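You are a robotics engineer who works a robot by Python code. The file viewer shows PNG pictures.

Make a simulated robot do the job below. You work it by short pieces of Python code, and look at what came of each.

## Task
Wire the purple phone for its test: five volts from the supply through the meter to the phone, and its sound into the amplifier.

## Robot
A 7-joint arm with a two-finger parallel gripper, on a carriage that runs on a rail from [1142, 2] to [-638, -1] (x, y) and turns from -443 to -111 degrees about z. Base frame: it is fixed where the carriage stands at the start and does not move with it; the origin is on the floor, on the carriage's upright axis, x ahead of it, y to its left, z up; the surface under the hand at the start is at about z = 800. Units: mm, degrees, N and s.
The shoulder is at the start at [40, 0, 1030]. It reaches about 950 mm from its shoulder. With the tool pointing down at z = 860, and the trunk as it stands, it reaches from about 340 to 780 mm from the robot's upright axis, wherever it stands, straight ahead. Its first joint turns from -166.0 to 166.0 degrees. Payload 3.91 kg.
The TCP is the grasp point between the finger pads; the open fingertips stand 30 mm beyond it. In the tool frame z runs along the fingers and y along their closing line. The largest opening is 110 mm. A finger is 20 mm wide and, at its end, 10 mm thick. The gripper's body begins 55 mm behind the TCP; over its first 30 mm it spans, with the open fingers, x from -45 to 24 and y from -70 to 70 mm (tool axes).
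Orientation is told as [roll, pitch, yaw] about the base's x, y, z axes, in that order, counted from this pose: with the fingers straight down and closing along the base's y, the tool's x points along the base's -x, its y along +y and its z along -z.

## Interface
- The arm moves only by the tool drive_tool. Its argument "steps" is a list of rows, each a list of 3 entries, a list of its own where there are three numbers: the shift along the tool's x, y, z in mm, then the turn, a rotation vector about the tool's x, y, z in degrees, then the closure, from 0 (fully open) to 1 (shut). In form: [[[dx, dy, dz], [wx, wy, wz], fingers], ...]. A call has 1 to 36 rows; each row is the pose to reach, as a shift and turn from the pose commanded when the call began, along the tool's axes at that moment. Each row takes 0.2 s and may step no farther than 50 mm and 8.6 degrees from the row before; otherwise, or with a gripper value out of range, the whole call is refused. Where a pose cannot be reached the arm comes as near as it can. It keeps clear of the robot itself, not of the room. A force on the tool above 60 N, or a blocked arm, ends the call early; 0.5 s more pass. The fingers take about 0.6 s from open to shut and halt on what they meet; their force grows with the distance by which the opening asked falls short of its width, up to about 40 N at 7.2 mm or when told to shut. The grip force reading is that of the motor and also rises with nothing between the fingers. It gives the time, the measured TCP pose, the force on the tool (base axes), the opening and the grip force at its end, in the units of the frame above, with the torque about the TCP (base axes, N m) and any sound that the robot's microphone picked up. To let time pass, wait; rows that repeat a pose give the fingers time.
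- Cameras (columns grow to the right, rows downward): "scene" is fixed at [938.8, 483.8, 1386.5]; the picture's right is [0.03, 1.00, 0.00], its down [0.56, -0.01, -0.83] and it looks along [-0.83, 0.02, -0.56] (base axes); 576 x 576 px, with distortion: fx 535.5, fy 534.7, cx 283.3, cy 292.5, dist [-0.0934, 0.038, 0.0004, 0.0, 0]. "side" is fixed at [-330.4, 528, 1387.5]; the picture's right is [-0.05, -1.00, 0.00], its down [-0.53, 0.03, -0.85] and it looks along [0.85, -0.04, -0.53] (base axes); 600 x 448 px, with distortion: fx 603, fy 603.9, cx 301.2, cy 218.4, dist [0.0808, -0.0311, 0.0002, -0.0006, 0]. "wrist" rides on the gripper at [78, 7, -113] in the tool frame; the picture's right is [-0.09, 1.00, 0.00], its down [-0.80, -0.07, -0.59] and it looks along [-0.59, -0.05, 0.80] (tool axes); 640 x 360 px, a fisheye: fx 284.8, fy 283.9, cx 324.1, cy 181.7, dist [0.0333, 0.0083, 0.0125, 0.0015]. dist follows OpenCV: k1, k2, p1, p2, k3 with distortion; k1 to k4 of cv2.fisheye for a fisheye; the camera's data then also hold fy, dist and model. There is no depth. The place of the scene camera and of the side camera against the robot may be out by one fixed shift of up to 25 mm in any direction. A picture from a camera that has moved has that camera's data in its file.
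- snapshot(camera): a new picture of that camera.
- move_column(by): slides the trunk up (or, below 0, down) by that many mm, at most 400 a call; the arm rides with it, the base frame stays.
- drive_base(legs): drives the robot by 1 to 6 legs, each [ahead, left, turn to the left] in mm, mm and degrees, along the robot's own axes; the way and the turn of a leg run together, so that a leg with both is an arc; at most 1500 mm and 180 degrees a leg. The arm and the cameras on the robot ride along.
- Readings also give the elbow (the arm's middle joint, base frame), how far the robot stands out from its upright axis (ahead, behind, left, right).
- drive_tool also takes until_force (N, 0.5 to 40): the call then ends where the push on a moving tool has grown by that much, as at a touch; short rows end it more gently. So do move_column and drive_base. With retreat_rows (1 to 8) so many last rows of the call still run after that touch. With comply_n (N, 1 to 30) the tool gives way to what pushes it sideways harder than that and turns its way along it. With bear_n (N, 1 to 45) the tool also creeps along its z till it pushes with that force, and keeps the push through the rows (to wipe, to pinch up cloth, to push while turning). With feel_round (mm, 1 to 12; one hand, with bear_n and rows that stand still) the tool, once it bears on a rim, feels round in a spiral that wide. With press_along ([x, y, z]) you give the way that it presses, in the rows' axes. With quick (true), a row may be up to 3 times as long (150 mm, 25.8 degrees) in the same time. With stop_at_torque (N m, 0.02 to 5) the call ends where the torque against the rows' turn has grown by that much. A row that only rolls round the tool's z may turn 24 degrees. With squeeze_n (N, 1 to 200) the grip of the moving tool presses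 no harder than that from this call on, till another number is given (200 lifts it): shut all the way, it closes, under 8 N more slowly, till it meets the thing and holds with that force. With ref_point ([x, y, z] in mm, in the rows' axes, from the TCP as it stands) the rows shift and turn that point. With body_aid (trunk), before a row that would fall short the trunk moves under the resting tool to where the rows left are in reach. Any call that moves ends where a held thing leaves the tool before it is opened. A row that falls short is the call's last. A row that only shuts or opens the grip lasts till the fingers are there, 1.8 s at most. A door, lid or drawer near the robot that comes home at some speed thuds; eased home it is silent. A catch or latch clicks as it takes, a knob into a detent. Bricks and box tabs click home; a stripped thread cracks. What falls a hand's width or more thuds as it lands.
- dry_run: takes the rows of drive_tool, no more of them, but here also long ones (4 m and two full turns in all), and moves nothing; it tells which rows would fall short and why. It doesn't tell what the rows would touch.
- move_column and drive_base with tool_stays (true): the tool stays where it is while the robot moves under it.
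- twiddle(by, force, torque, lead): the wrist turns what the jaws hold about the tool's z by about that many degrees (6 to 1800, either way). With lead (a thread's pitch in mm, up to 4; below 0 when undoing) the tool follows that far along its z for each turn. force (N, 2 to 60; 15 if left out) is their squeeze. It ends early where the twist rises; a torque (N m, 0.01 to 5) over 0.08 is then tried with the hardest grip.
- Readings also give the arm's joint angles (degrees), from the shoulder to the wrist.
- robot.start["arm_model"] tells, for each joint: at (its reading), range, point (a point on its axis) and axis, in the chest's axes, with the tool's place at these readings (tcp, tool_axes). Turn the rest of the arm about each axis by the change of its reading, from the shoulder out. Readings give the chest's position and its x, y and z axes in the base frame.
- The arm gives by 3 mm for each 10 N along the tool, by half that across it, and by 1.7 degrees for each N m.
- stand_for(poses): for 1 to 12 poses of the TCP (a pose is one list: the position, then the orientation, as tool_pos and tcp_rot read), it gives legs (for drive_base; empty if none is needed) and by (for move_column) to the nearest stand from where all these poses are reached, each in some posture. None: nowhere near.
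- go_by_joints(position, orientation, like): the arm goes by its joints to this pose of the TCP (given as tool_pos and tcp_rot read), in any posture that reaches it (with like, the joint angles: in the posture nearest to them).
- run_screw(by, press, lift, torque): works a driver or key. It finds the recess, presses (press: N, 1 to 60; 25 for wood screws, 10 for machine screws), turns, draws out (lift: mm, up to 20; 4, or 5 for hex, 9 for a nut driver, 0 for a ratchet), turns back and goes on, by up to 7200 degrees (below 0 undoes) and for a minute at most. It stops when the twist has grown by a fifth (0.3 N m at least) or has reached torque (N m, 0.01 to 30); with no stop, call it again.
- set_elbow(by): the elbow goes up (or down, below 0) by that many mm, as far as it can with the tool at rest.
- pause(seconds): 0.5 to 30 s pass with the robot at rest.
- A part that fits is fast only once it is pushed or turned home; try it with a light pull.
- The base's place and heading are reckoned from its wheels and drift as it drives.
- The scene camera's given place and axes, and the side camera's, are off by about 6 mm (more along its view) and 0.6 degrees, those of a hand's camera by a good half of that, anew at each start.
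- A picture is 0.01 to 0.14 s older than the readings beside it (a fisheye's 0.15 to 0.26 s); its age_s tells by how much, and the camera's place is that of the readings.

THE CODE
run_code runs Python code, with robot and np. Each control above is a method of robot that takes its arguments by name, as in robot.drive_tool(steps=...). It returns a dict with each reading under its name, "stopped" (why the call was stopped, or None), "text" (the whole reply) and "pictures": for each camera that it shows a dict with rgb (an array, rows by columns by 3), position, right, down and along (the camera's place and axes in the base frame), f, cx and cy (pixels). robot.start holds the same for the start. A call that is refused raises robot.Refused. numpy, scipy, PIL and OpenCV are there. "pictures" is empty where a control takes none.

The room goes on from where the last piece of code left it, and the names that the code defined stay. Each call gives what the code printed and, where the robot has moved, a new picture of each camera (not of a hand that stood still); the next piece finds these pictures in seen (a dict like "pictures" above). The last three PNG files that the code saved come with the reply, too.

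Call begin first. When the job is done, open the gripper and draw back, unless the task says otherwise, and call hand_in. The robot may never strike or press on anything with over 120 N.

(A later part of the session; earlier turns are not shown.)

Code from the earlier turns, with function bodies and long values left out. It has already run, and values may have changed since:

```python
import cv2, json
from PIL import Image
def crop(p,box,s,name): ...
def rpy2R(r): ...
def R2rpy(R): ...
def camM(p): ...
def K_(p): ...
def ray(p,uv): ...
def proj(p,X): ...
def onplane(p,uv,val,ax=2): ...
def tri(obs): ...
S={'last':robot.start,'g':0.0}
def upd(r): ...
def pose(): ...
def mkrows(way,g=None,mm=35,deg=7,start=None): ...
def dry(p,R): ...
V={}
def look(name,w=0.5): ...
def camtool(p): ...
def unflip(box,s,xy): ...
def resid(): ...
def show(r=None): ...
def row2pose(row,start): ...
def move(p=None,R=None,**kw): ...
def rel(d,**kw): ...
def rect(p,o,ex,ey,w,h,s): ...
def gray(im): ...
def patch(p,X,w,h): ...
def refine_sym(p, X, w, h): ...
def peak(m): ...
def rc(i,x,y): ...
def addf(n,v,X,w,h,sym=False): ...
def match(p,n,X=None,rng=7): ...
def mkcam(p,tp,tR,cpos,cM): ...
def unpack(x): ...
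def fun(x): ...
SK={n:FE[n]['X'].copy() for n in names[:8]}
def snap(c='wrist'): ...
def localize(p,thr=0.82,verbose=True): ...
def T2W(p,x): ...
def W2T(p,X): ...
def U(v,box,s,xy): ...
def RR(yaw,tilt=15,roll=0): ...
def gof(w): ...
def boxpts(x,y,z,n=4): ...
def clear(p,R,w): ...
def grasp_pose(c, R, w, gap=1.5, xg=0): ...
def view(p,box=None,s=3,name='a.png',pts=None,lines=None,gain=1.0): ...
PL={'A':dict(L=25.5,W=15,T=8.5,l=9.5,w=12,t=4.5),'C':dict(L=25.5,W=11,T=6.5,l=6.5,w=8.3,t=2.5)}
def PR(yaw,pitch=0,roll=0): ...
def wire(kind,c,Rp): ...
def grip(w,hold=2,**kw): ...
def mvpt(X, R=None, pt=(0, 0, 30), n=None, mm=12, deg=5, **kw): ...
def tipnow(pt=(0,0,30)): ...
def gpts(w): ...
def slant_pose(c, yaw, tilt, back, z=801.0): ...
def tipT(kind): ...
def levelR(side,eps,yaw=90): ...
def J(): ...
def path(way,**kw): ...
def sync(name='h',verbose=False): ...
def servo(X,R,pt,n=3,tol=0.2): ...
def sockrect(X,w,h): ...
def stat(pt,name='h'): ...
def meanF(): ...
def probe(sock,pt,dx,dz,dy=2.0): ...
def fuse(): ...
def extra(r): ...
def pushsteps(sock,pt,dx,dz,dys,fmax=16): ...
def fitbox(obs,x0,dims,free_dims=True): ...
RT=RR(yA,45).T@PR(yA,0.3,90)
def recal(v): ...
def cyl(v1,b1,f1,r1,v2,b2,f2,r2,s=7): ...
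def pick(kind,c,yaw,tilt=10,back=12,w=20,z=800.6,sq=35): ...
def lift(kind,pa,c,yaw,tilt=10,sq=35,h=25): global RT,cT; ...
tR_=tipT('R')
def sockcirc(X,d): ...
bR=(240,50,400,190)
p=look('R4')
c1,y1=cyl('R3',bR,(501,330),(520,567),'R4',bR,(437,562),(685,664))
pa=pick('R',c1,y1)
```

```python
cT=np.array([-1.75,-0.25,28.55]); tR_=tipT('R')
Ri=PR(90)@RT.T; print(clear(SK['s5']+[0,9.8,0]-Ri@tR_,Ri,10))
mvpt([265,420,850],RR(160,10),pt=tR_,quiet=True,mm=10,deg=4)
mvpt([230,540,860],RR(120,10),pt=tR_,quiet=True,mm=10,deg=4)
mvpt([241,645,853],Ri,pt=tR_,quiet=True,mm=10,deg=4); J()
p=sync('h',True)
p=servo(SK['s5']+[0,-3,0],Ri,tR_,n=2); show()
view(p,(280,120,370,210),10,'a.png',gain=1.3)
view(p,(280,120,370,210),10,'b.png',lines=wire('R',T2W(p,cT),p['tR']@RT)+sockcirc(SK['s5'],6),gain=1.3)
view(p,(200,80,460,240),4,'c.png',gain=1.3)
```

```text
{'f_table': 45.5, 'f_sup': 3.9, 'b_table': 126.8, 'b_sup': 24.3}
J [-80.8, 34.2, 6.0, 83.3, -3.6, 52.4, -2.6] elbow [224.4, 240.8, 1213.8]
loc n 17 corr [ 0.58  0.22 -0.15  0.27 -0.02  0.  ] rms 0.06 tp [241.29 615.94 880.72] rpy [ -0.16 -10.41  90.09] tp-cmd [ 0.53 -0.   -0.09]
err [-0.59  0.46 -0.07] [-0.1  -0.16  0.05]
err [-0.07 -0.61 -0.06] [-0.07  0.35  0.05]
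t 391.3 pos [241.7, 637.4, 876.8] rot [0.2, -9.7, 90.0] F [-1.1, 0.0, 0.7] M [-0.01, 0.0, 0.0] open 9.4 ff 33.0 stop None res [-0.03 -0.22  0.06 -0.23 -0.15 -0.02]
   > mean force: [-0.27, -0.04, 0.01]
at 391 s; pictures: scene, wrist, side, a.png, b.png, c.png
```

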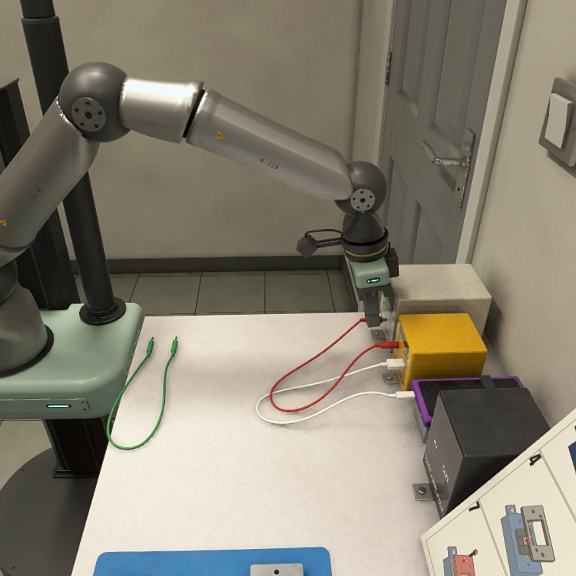

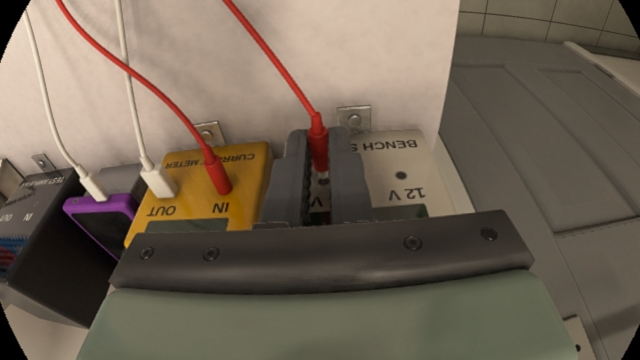

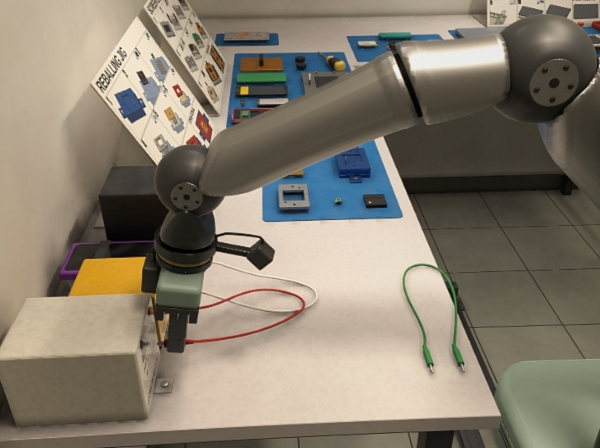

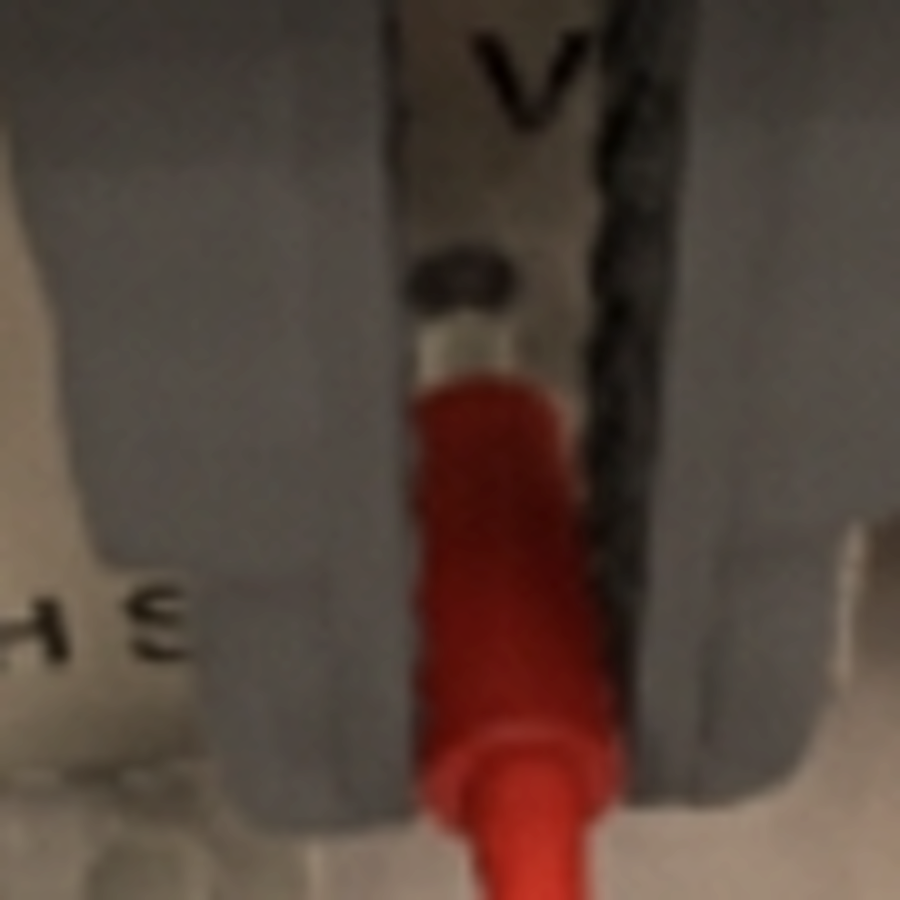

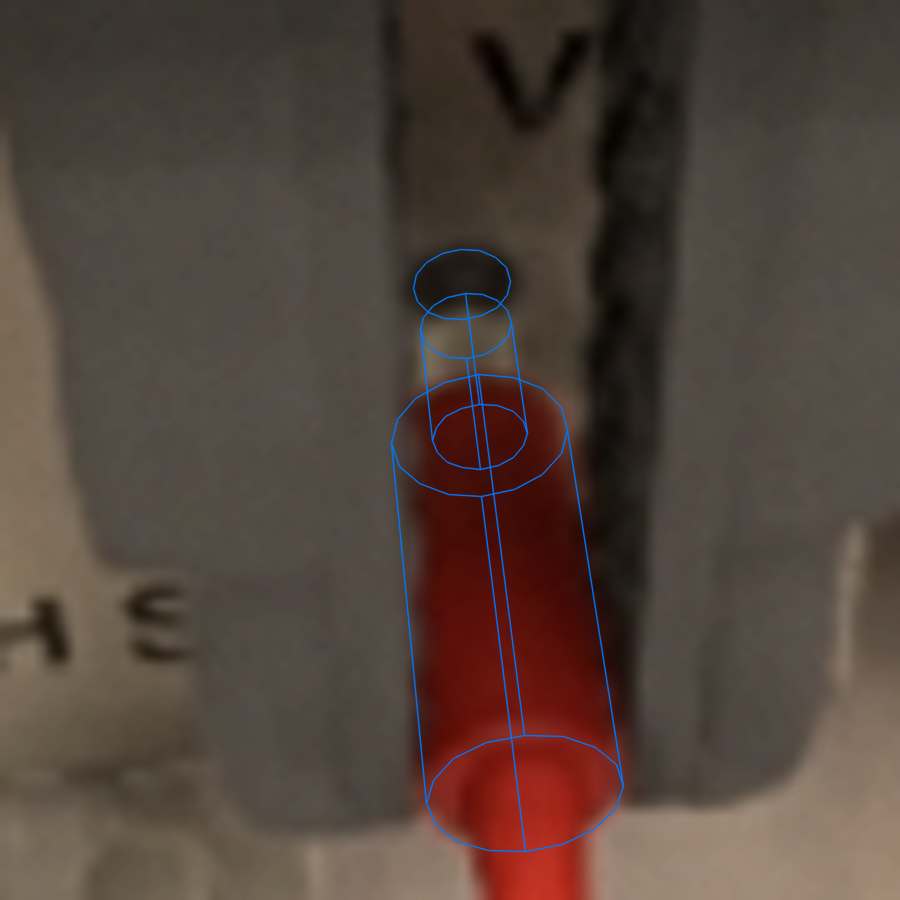

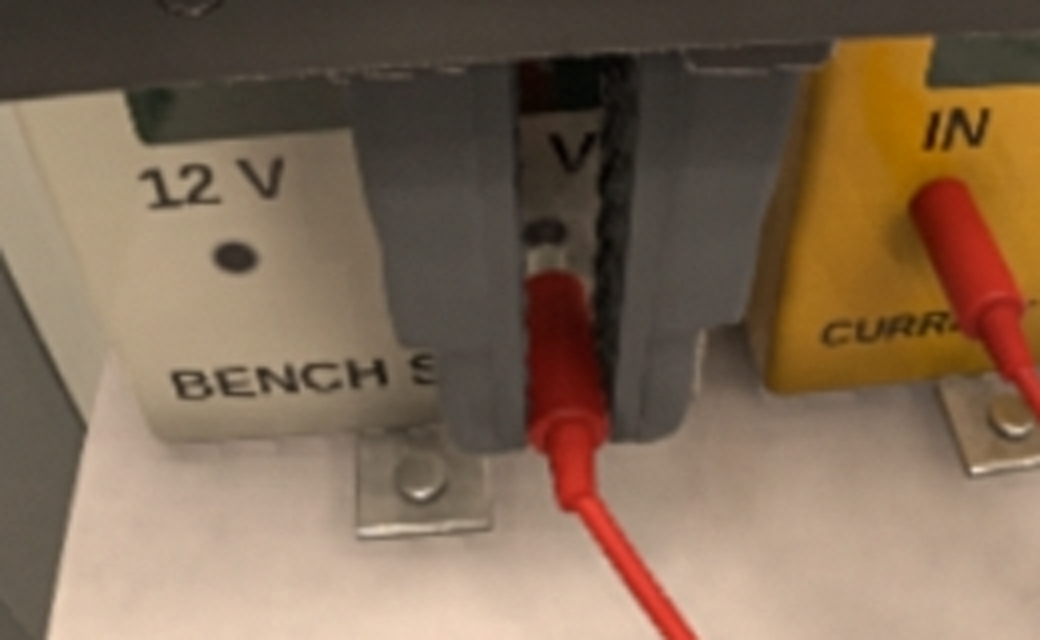

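```python
S['nofilt']=True
p=pushsteps(SK['s5'],tR_,0,0.1,[-1,1,2.5,4,5.5,7,8.5,10,11,12,13,14,15,16],fmax=17)
view(p,(280,120,370,210),10,'a.png',gain=1.5)
crop(snap('scene'),(350,290,430,360),12,'c.png')
```

```text
-1 tip [ 0.06 -1.27  0.01] read [-0.22 -2.34 -1.51] F [ 0.07  0.08 -0.12] open 9.3 [] []
1 tip [ 0.07  0.46 -0.1 ] read [ 0.48 -0.14 -0.41] F [-0.33 -0.4  -0.74] open 9.3 [] []
2.5 tip [ 0.06  1.47 -0.13] read [ 0.58  1.06 -0.51] F [-0.22 -1.7  -0.27] open 9.3 [] []
4 tip [ 0.07  2.42 -0.09] read [ 0.13  1.36 -0.81] F [-0.05 -3.06  0.11] open 9.3 [] []
5.5 tip [ 0.04  3.24 -0.14] read [ 0.53  2.66 -1.12] F [-0.47 -5.05  1.12] open 9.3 [] []
7 tip [ 0.04  4.37 -0.14] read [ 0.63  5.31 -0.37] F [-0.17 -6.89  0.82] open 9.3 [] []
8.5 tip [ 0.05  5.32 -0.13] read [0.88 4.41 0.33] F [ -0.62 -10.04   0.86] open 9.3 [] []
10 tip [ 0.06  7.53 -0.15] read [-0.37  6.86  0.38] F [-0.4  -8.86  0.46] open 9.3 [] []
11 tip [ 0.06  8.37 -0.15] read [ 0.73  8.86 -0.22] F [-0.81 -8.77  0.27] open 9.3 [] []
12 tip [ 0.06  9.26 -0.2 ] read [ 0.43  9.16 -1.12] F [-0.89 -9.05  0.59] open 9.3 ['heard: snap'] []
13 tip [ 0.06  9.94 -0.22] read [-0.57 10.11 -0.77] F [ 0.1  -9.68  0.63] open 9.3 [] []
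14 tip [ 0.06  9.93 -0.21] read [-0.57 10.16 -0.72] F [ -0.25 -11.4    0.72] open 9.3 [] []
15 tip [ 0.05  9.92 -0.21] read [-0.62 10.21 -0.77] F [ -0.44 -14.41   0.87] open 9.3 [] []
16 tip [ 0.07  9.94 -0.24] read [-0.62 10.16 -0.81] F [ -0.61 -20.06   1.62] open 9.3 [] []
at 407 s; pictures: scene, wrist, side, a.png, c.png
```

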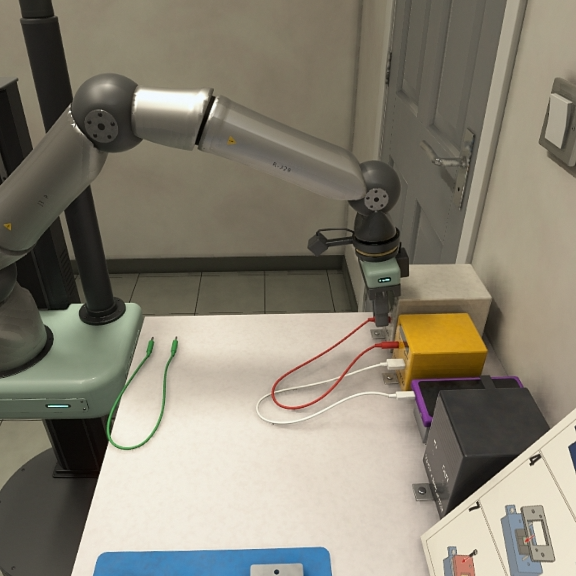

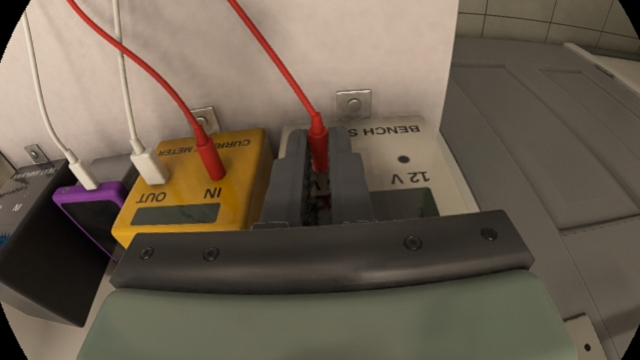

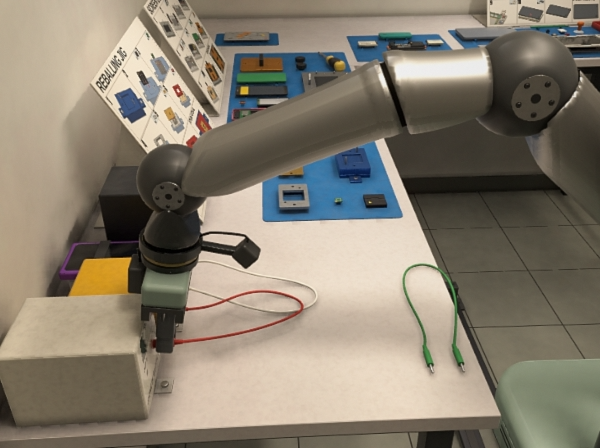

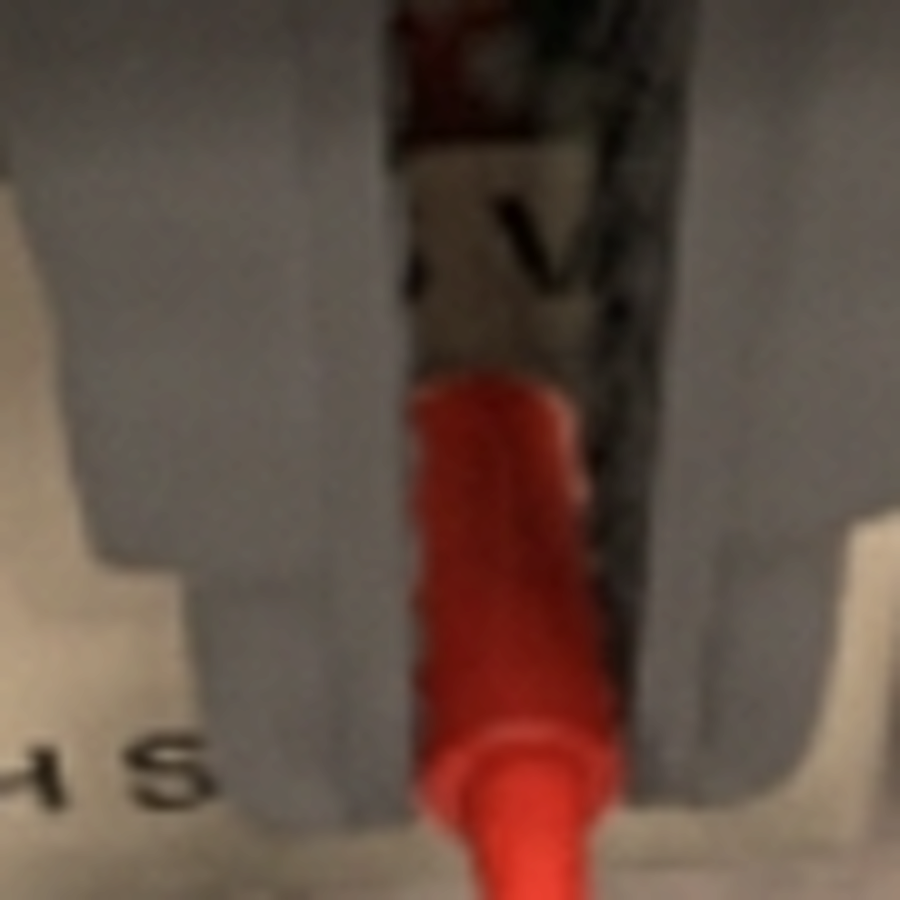

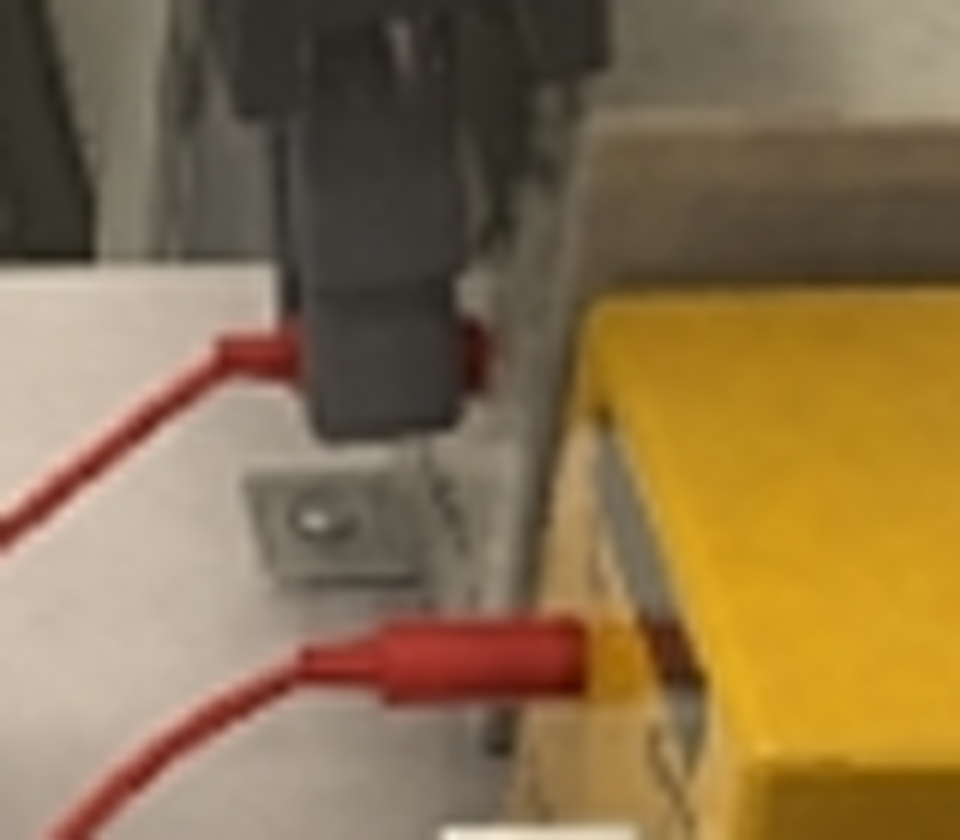

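```python
p=pushsteps(SK['s5'],tR_,0,-0.1,[12,10,8.8,12,10],fmax=30)
grip(18); S['nofilt']=False
rel([0,-3,50],mm=8,quiet=True)
mvpt([270,560,920],RR(100,12),g=gof(80),quiet=True,mm=25); p=sync('h',True)
view(p,(160,60,480,240),4,'a.png',gain=1.3)
mvpt([280,400,900],RR(160,5),quiet=True,mm=25); J()
for X,R in (([255,300,845],RR(175,0)),([250,320,840],RR(100,10)),([258,312,801],RR(175,10)),([258,272,801],RR(175,10))):
    print(robot.dry_run(steps=mkrows([(np.array(X)-R[:,2]*30,R)],start=S['cmd']))['text'])
```

```text
12 tip [ 0.05 10.   -0.25] read [-0.52 10.26 -0.72] F [-0.25 -8.63  0.29] open 9.3 [] []
10 tip [ 0.05 10.   -0.21] read [-0.68 10.2  -0.66] F [ 0.06  0.1  -0.19] open 9.3 [] []
8.8 tip [ 0.07  9.98 -0.18] read [-0.53 10.2  -0.66] F [-1.39  2.88 -0.69] open 9.3 [] []
12 tip [ 0.06 10.   -0.22] read [-0.63 10.21 -0.77] F [ 0.14 -5.97  0.84] open 9.3 [] []
10 tip [ 0.06 10.03 -0.24] read [-0.57 10.3  -0.66] F [ 0.38 -3.29  1.83] open 9.3 [] []
t 415.3 pos [242.0, 650.7, 875.9] rot [0.3, -9.6, 89.7] F [-0.1, -0.6, -0.4] M [-0.01, -0.01, -0.01] open 18.5 ff 0.0 stop None res [ 0.2  -0.53 -0.8  -0.33 -0.05 -0.3 ]
   > mean force: [-0.11, -0.58, 0.39]
loc n 17 corr [-0.22 -0.09 -0.17  0.04  0.1  -0.09] rms 0.07 tp [270.46 553.69 949.44] rpy [  0.04 -12.11  99.79] tp-cmd [-0.47 -0.13  0.  ]
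J [-54.9, 7.4, 20.9, 115.0, 2.8, 57.9, -86.0] elbow [226.7, 76.7, 1294.8]
every row is in reach
every row is in reach
every row is in reach
every row is in reach
at 422 s; pictures: scene, wrist, side, a.png
```

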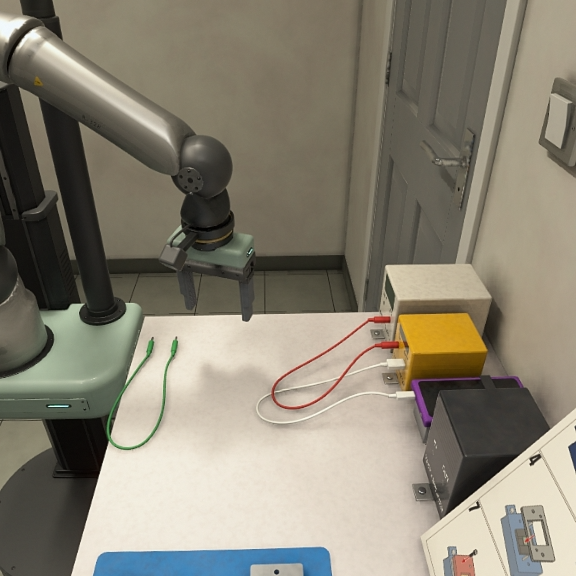

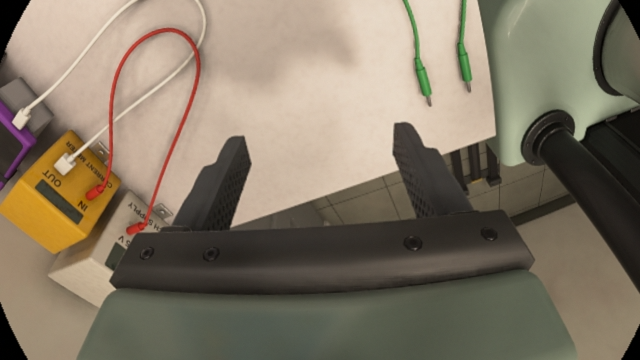

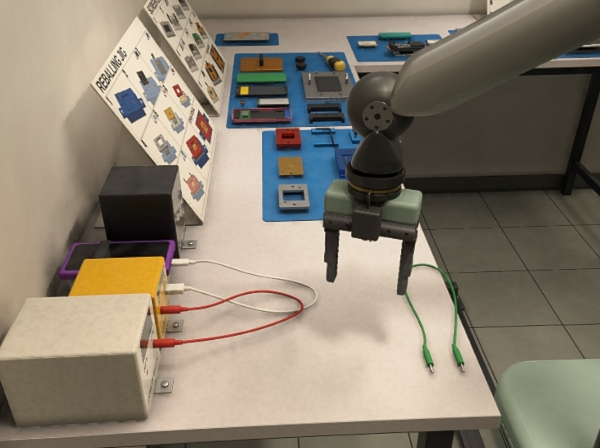

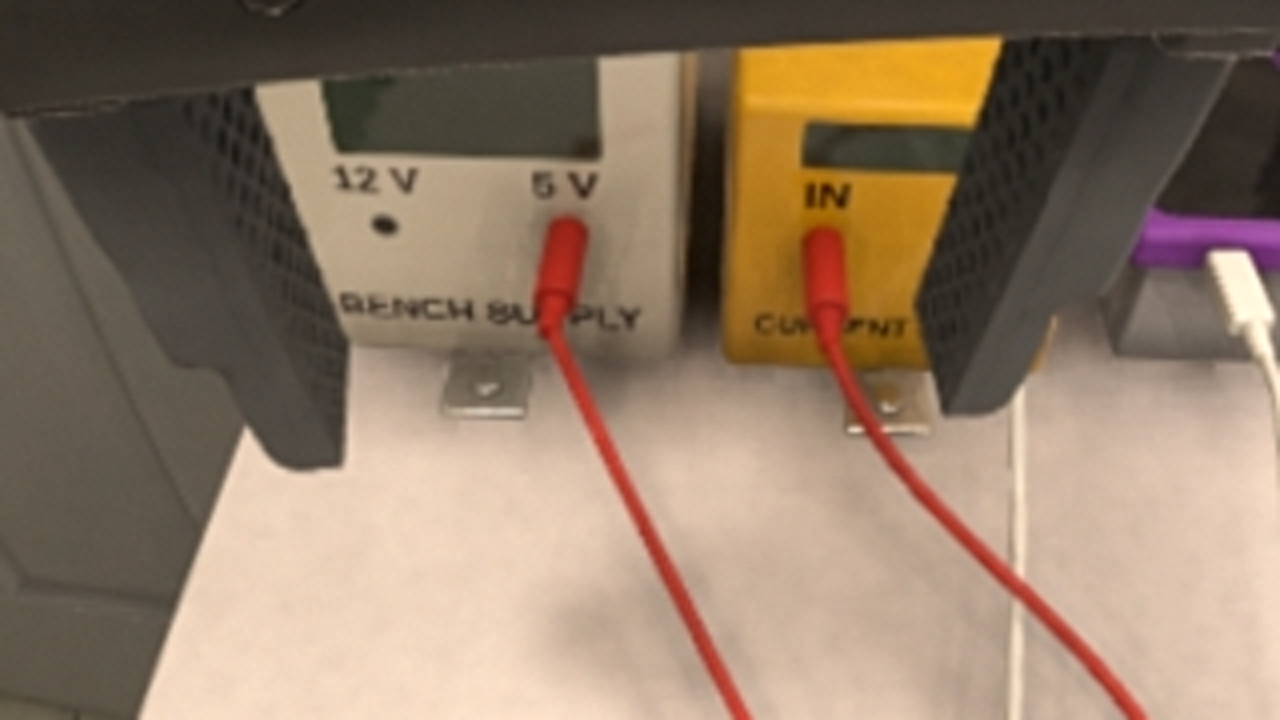

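```python
mvpt([255,335,870],RR(172,0),quiet=True,mm=20)
mvpt([252,297,845],RR(172,0),quiet=True,mm=15); J()
p=look('G1'); bG=(240,50,400,190); view(p,bG,7,'a.png')
mvpt([245,330,850],RR(130,5),quiet=True,mm=15); J()
mvpt([240,325,842],RR(90,5),quiet=True,mm=15); J()
p=look('G2'); bG2=(240,10,400,150); view(p,bG2,7,'b.png')
```

```text
J [-55.0, -3.1, 22.4, 136.5, 1.1, 46.6, -95.3] elbow [185.0, 19.6, 1300.0]
J [-53.5, -1.0, 23.7, 133.6, 6.2, 44.3, -56.9] elbow [192.3, 33.1, 1300.7]
J [-53.3, -2.1, 26.7, 136.3, 2.6, 40.6, -11.8] elbow [188.0, 25.6, 1299.0]
at 430 s; pictures: scene, wrist, side, a.png, b.png
```

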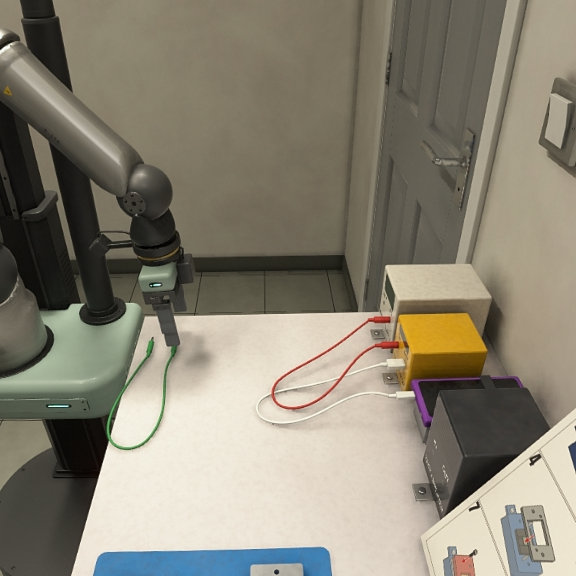

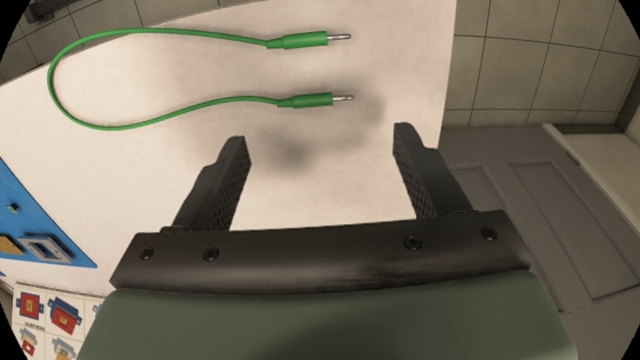

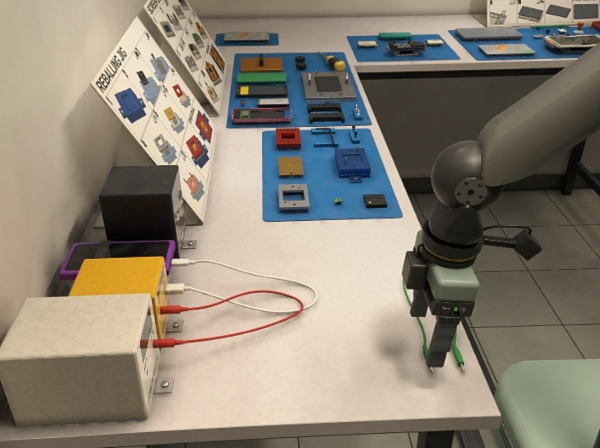

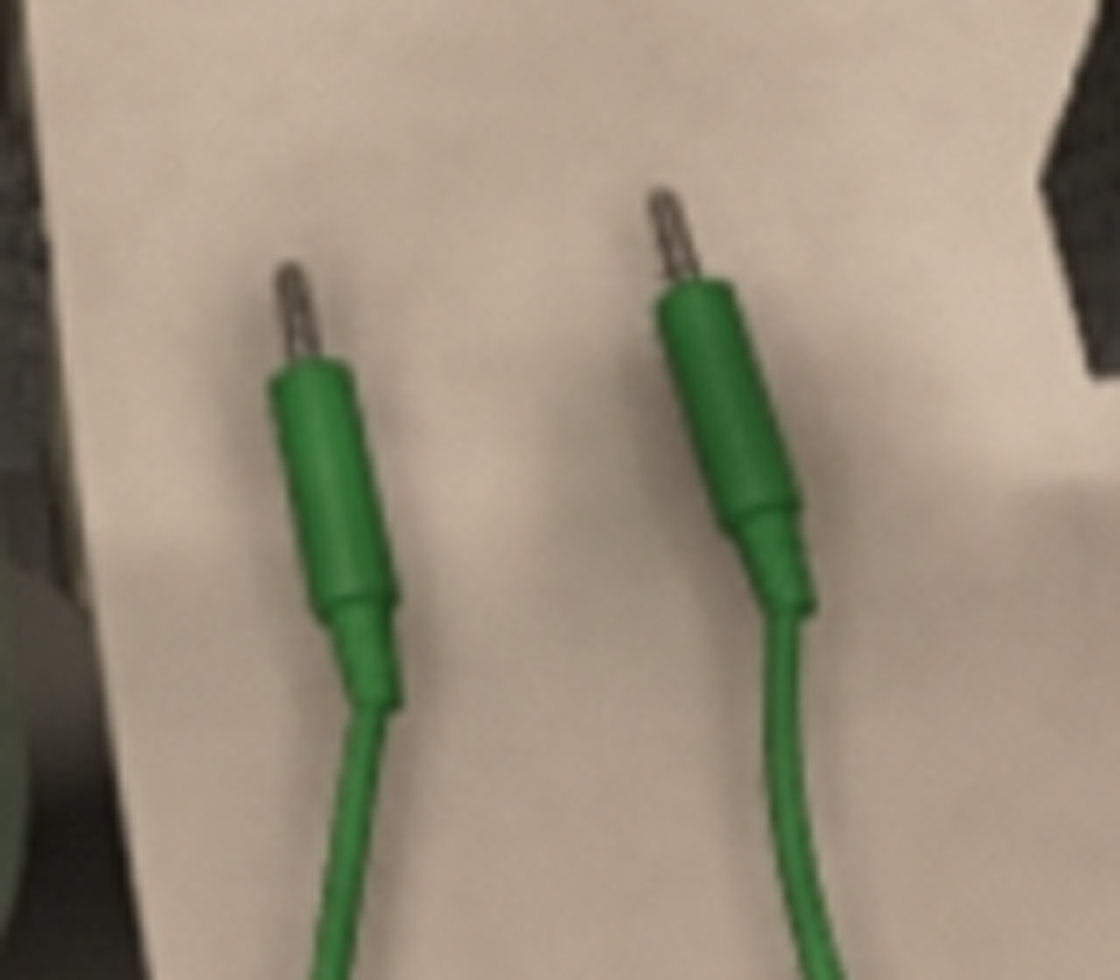

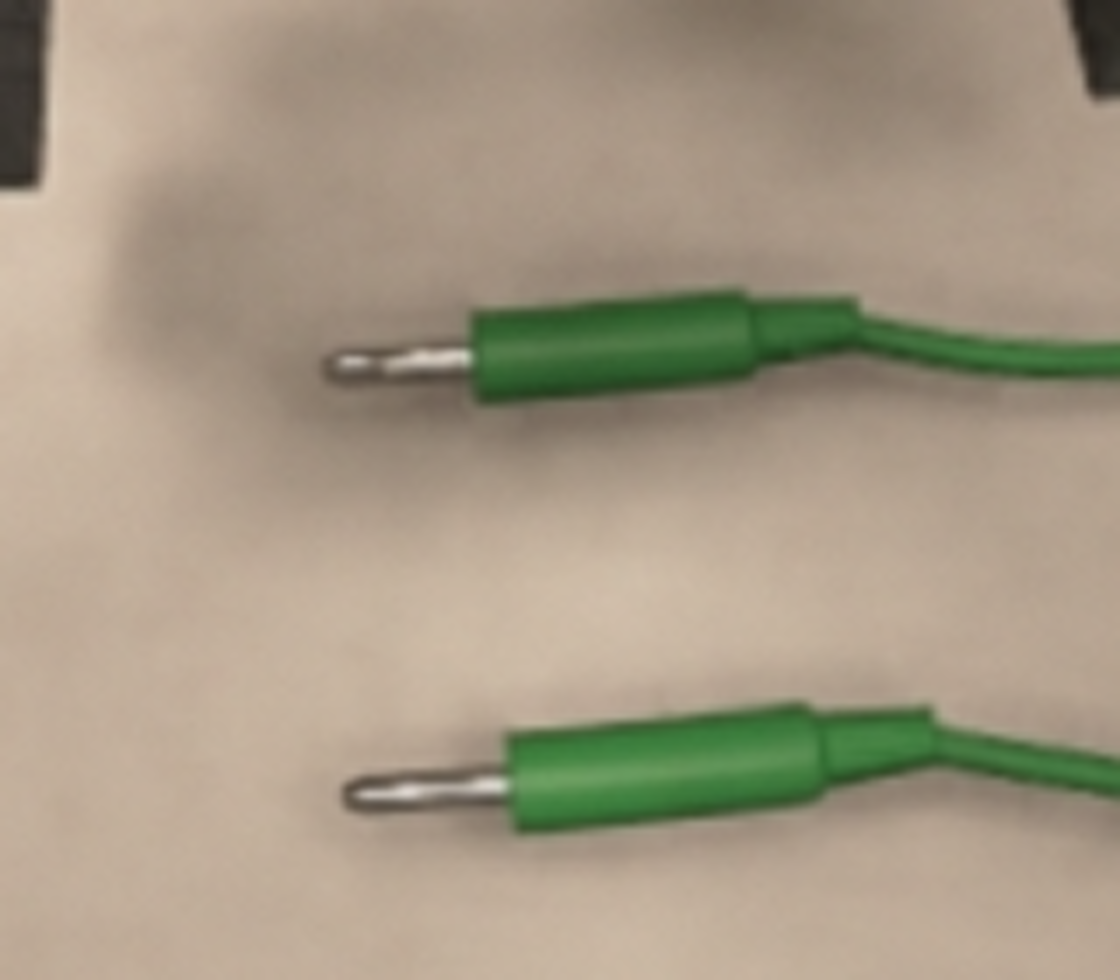

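```python
c2,y2=cyl('G1',bG,(694,300),(761,520),'G2',bG2,(474,359),(752,333))
c1,y1=cyl('G1',bG,(311,378),(355,608),'G2',bG2,(511,783),(818,751))
PL['G']=dict(L=26,W=8.3,T=8.3,l=14,w=3.5,t=3.5,round=True)
for v,b,n in(('G1',bG,'a.png'),('G2',bG2,'b.png')): view(V[v],b,7,n,lines=wire('G',c1,PR(y1))+wire('G',c2,PR(y2)))
print('edge',onplane(V['G1'],unflip(bG,7,(75,450)),799.5))
print('mat corner',onplane(V['G2'],(97,267),801))
```

```text
c [243.98 316.27 802.43] L 25.953609827606837 yaw 179.09235781233153 pitch -2.1256364451622654 [0.18 0.2 ] [0.27 0.28]
c [244.01 276.03 802.61] L 25.779297081766224 yaw 179.59062219000486 pitch -1.4254154584273728 [0.14 0.17] [0.19 0.22]
edge [232.74 250.72 799.5 ]
mat corner [600.46 529.25 801.  ]
at 430 s; pictures: a.png, b.png
```

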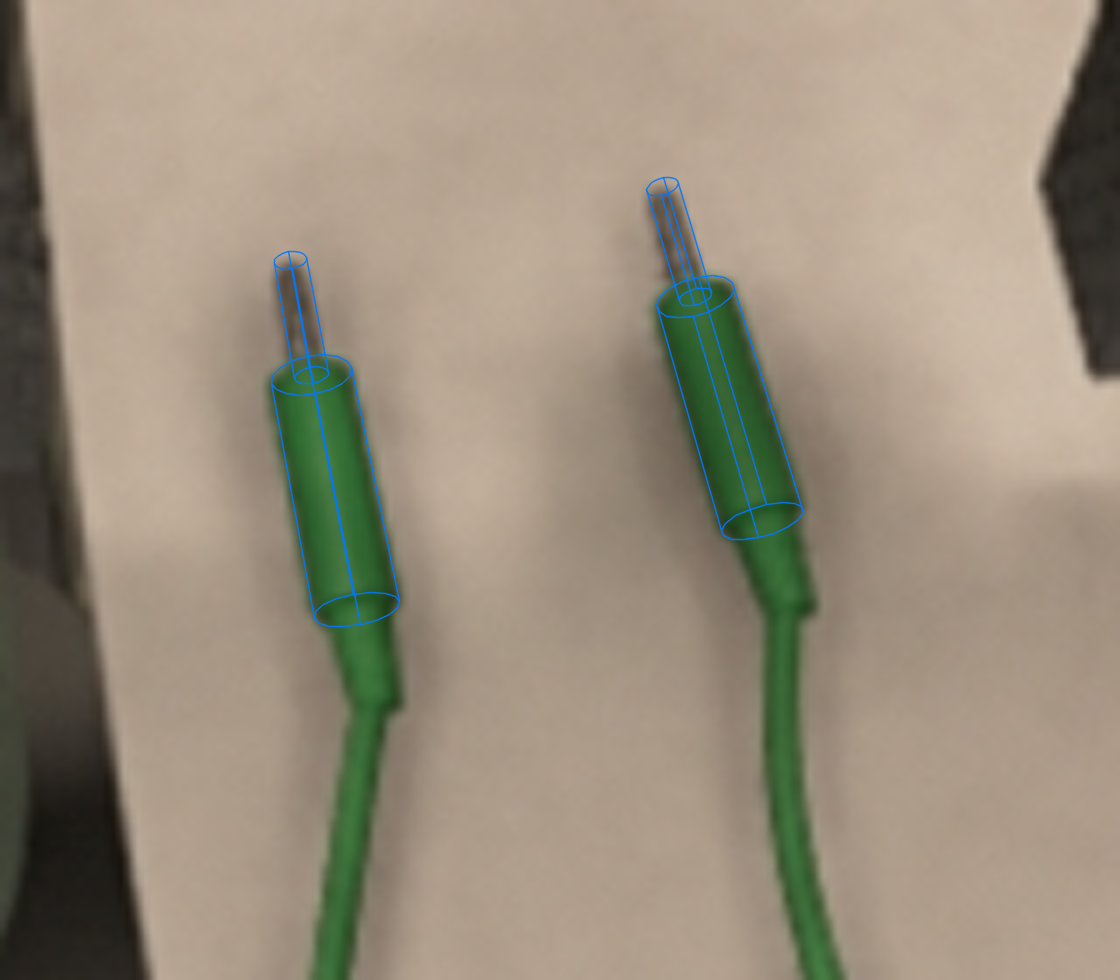

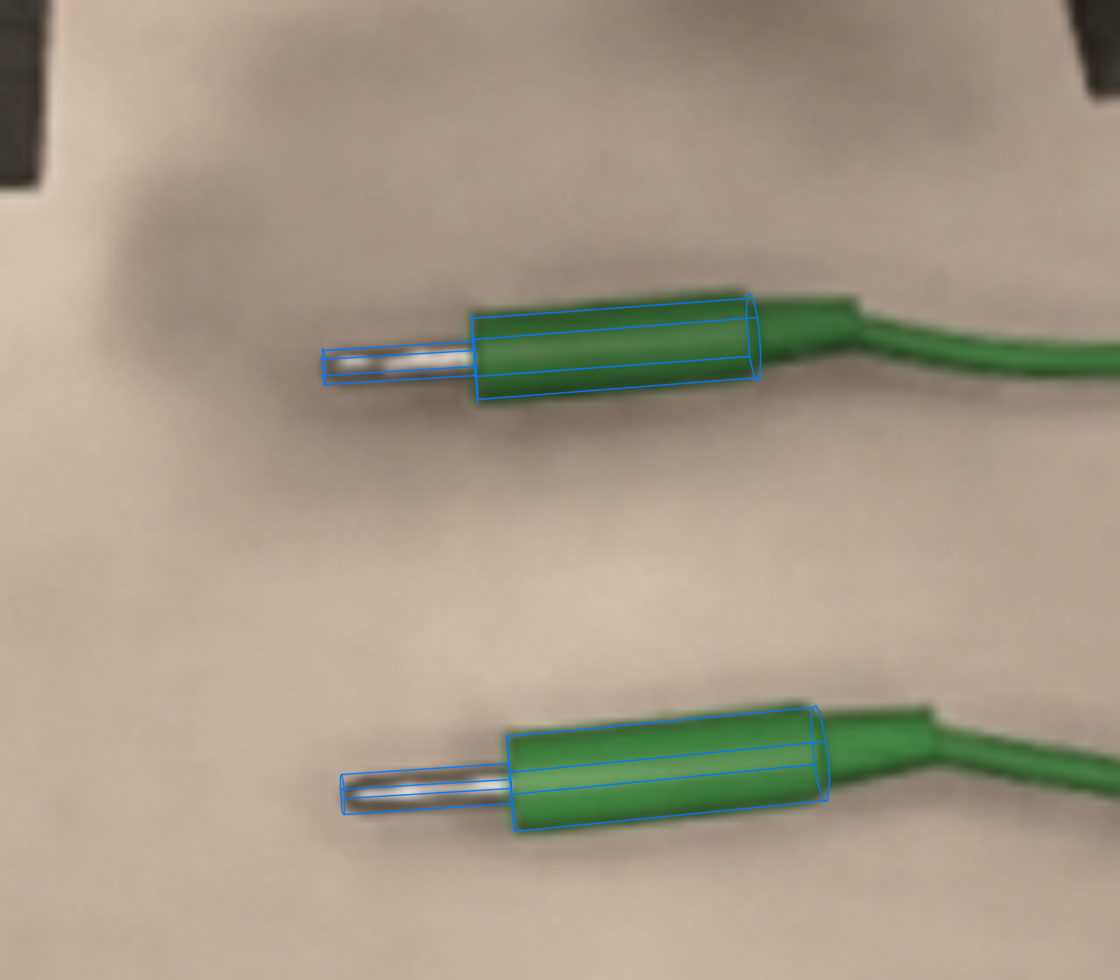

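```python
def pick2(kind,c,yaw,tilt=8,back=12,w=18,gap=0.7):
    pg,R=slant_pose(c,yaw,tilt,back,800.5)
    move(pg+[0,0,30],R,g=gof(w),quiet=True,hold=1); 
    move(pg+[0,0,4],R,mm=6,quiet=True)
    c0=S['cmd']
    r=move(pg-[0,0,5],R,mm=0.6,until_force=2.5)
    zt=S['cmd'][0][2]; S['cmd']=(np.r_[c0[0][:2],zt],c0[1]); S['n']=6
    rel([0,0,gap],quiet=True); pa=V['g0']=look('g0'); show(); J()
    view(pa,(280,110,370,200),10,'a.png',gain=1.1)
    return pa
def hold2(kind,tilt=8,sq=35,gap=0.7,back=12,h=25):
    global cT,RT
    grip(0,squeeze_n=sq)
    RT=RR(0,tilt).T; cT=np.array([10,-0.25,30])+RT[:,0]*back+RT[:,2]*(PL[kind]['W']/2-gap); print(cT)
    rel([0,0,h],mm=6,quiet=True); pc=V['g2']=look('g2')
    view(pc,(280,110,370,200),10,'b.png',gain=1.2)
    view(pc,(280,110,370,200),10,'c.png',lines=wire(kind,T2W(pc,cT),pc['tR']@RT),gain=1.2)
mvpt([248,318,845],RR(130,8),quiet=True,g=gof(18))
mvpt([246,316,845],RR(y2,8),quiet=True)
pa=pick2('G',c2,y2); hold2('G',h=15)
```

```text
t 439.1 pos [249.6, 316.2, 831.3] rot [0.2, -7.8, 179.0] F [-0.3, -0.4, -0.2] M [0.01, 0.06, 0.01] open 18.4 ff 0.0 stop stopped in row 11: the force on the tool changed by as much as was asked; the commanded pose now lies on the row's line, as far along as the tool got res [0. 0. 0. 0. 0. 0.]
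   > stopped in row 11: the force on the tool changed by as much as was asked; the commanded pose now lies on the row's line, as far along as the tool got
t 440.1 pos [250.6, 316.2, 832.8] rot [0.2, -7.8, 179.0] F [0.5, -0.2, 0.4] M [0.05, 0.0, -0.01] open 18.4 ff 0.1 stop None res [ 0.38  0.06  0.67 -0.15 -0.15 -0.05]
   > mean force: [-0.16, 0.08, -0.07]
J [-53.2, 6.3, 22.0, 136.0, 8.0, 40.4, -110.2] elbow [222.0, 69.4, 1295.5]
t 441.3 pos [250.6, 316.2, 832.7] rot [0.2, -7.8, 179.0] F [0.6, 0.2, 0.2] M [0.0, 0.01, 0.0] open 7.8 ff 32.6 stop None res [ 0.38  0.06  0.57 -0.15 -0.15 -0.05]
   > mean force: [0.02, -0.04, 0.01]
[-2.36 -0.25 28.25]
at 443 s; pictures: scene, wrist, side, a.png, b.png, c.png
```

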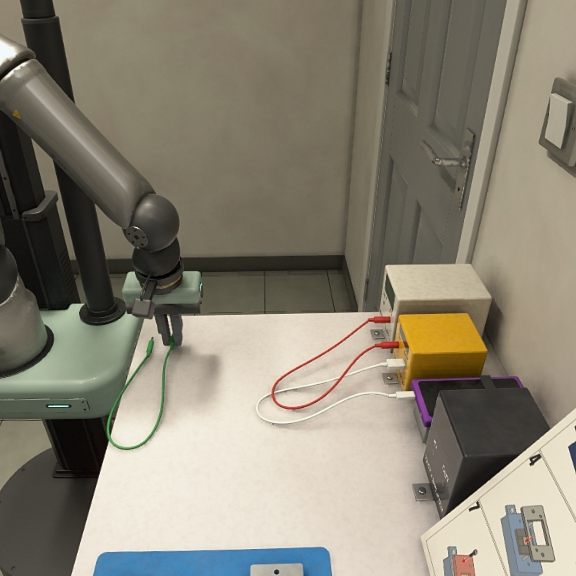

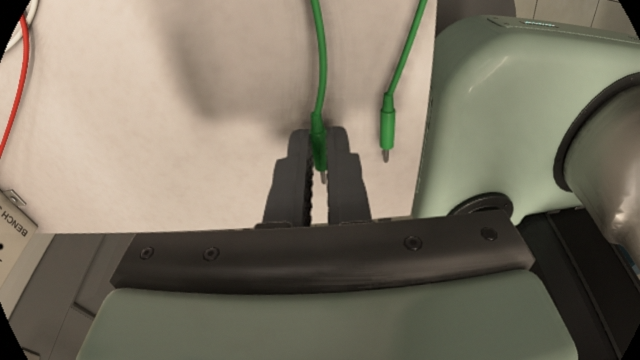

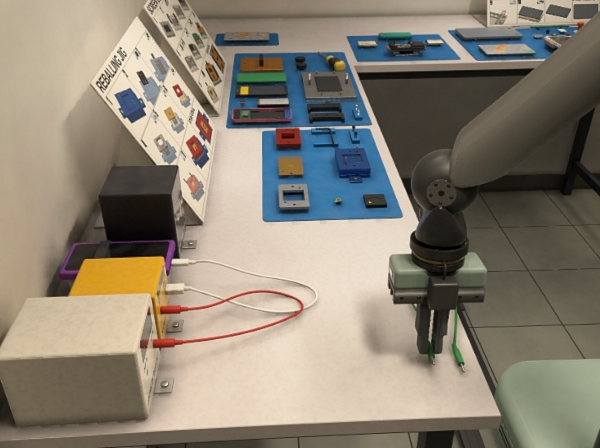

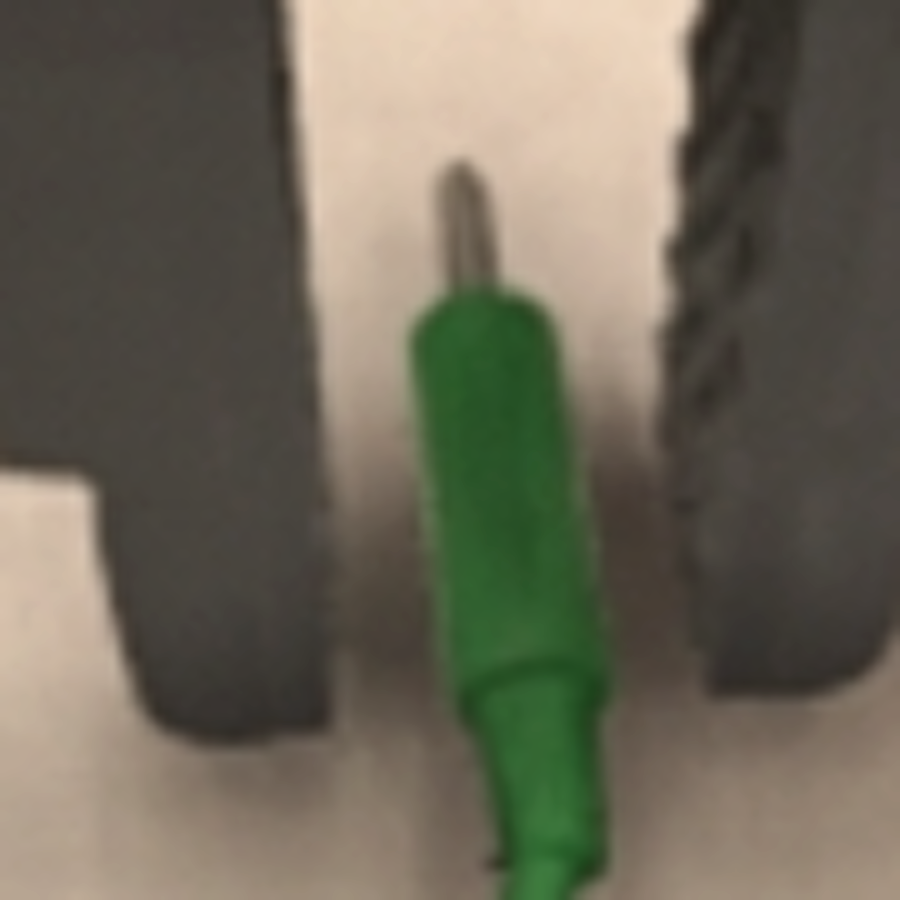

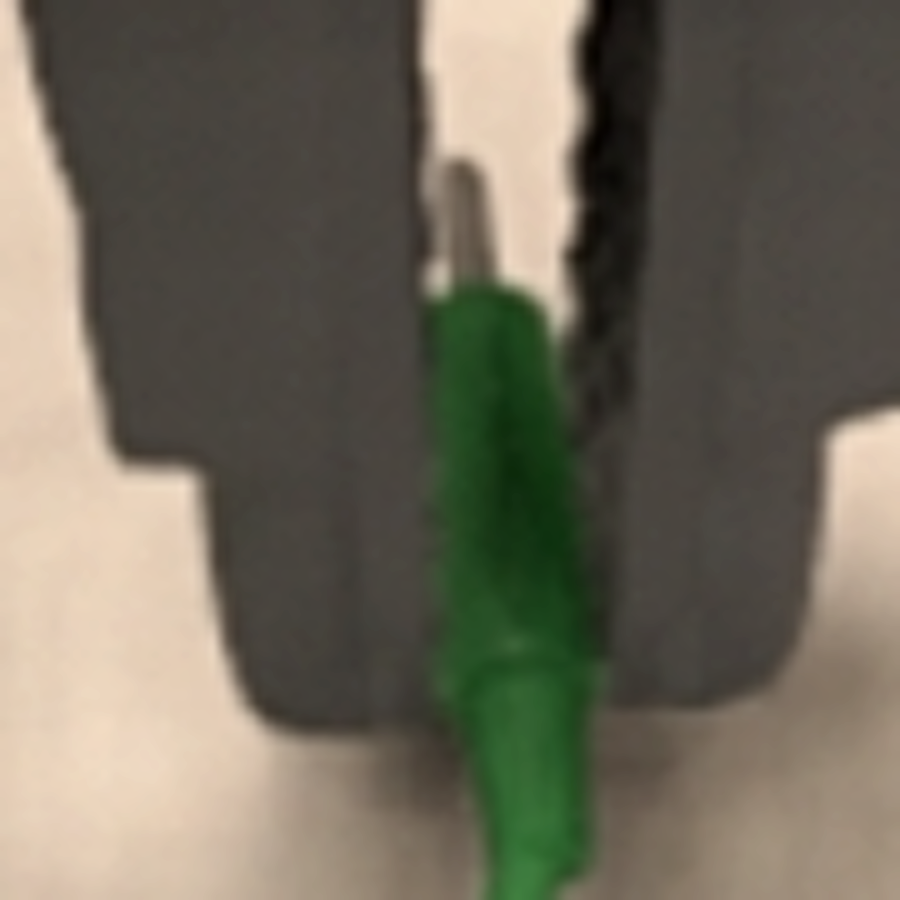

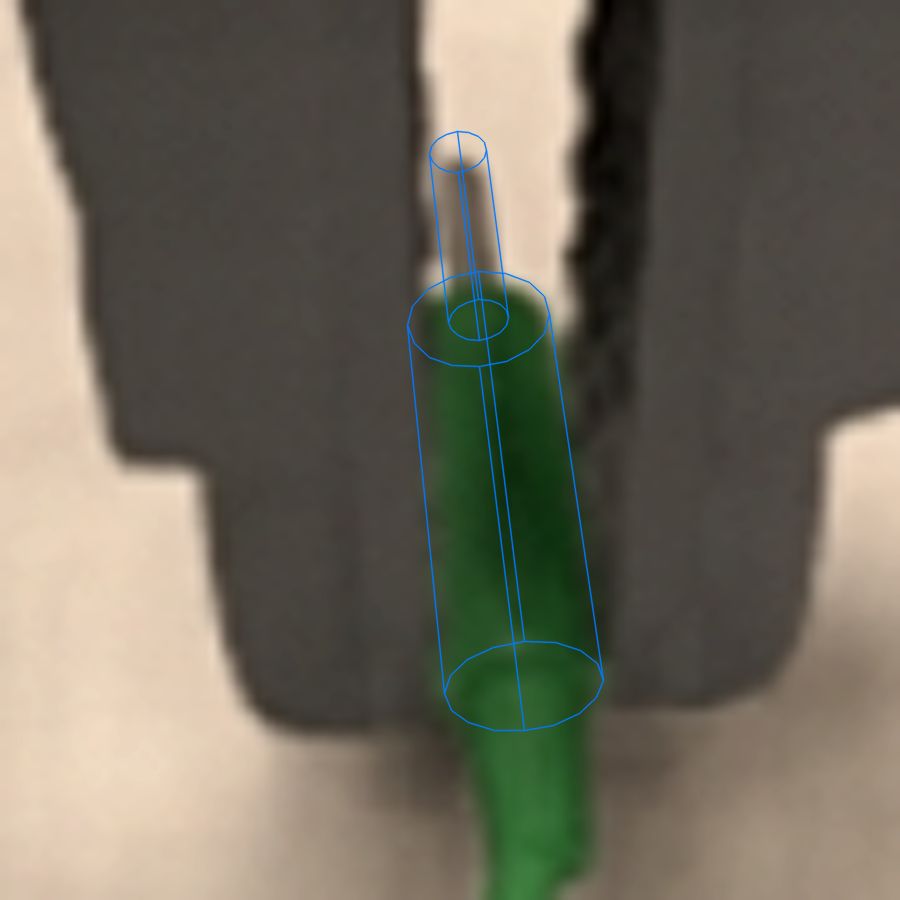

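```python
PL['G'].update(W=8,T=8)
cT=cT-0.4*RT[:,2]-0.3*RT[:,0]; tG=tipT('G')
ims=[]
def sc_(): 
    im=snap('scene')['rgb'][290:560,70:450]; ims.append(cv2.resize(im,None,fx=1.6,fy=1.6,interpolation=cv2.INTER_CUBIC))
def sheet(name='a.png'):
    l=ims[-4:]
    while len(l)%2: l=l+[np.zeros_like(l[0])]
    Image.fromarray(np.vstack([np.hstack(l[i:i+2]) for i in range(0,len(l),2)])).save(name)
mvpt([220,350,820],RR(183,8),pt=tG,quiet=True,mm=6); sc_()
mvpt([225,385,825],RR(187,8),pt=tG,quiet=True,mm=6); sc_()
sheet()
```

```text
at 446 s; pictures: scene, wrist, side, a.png
```

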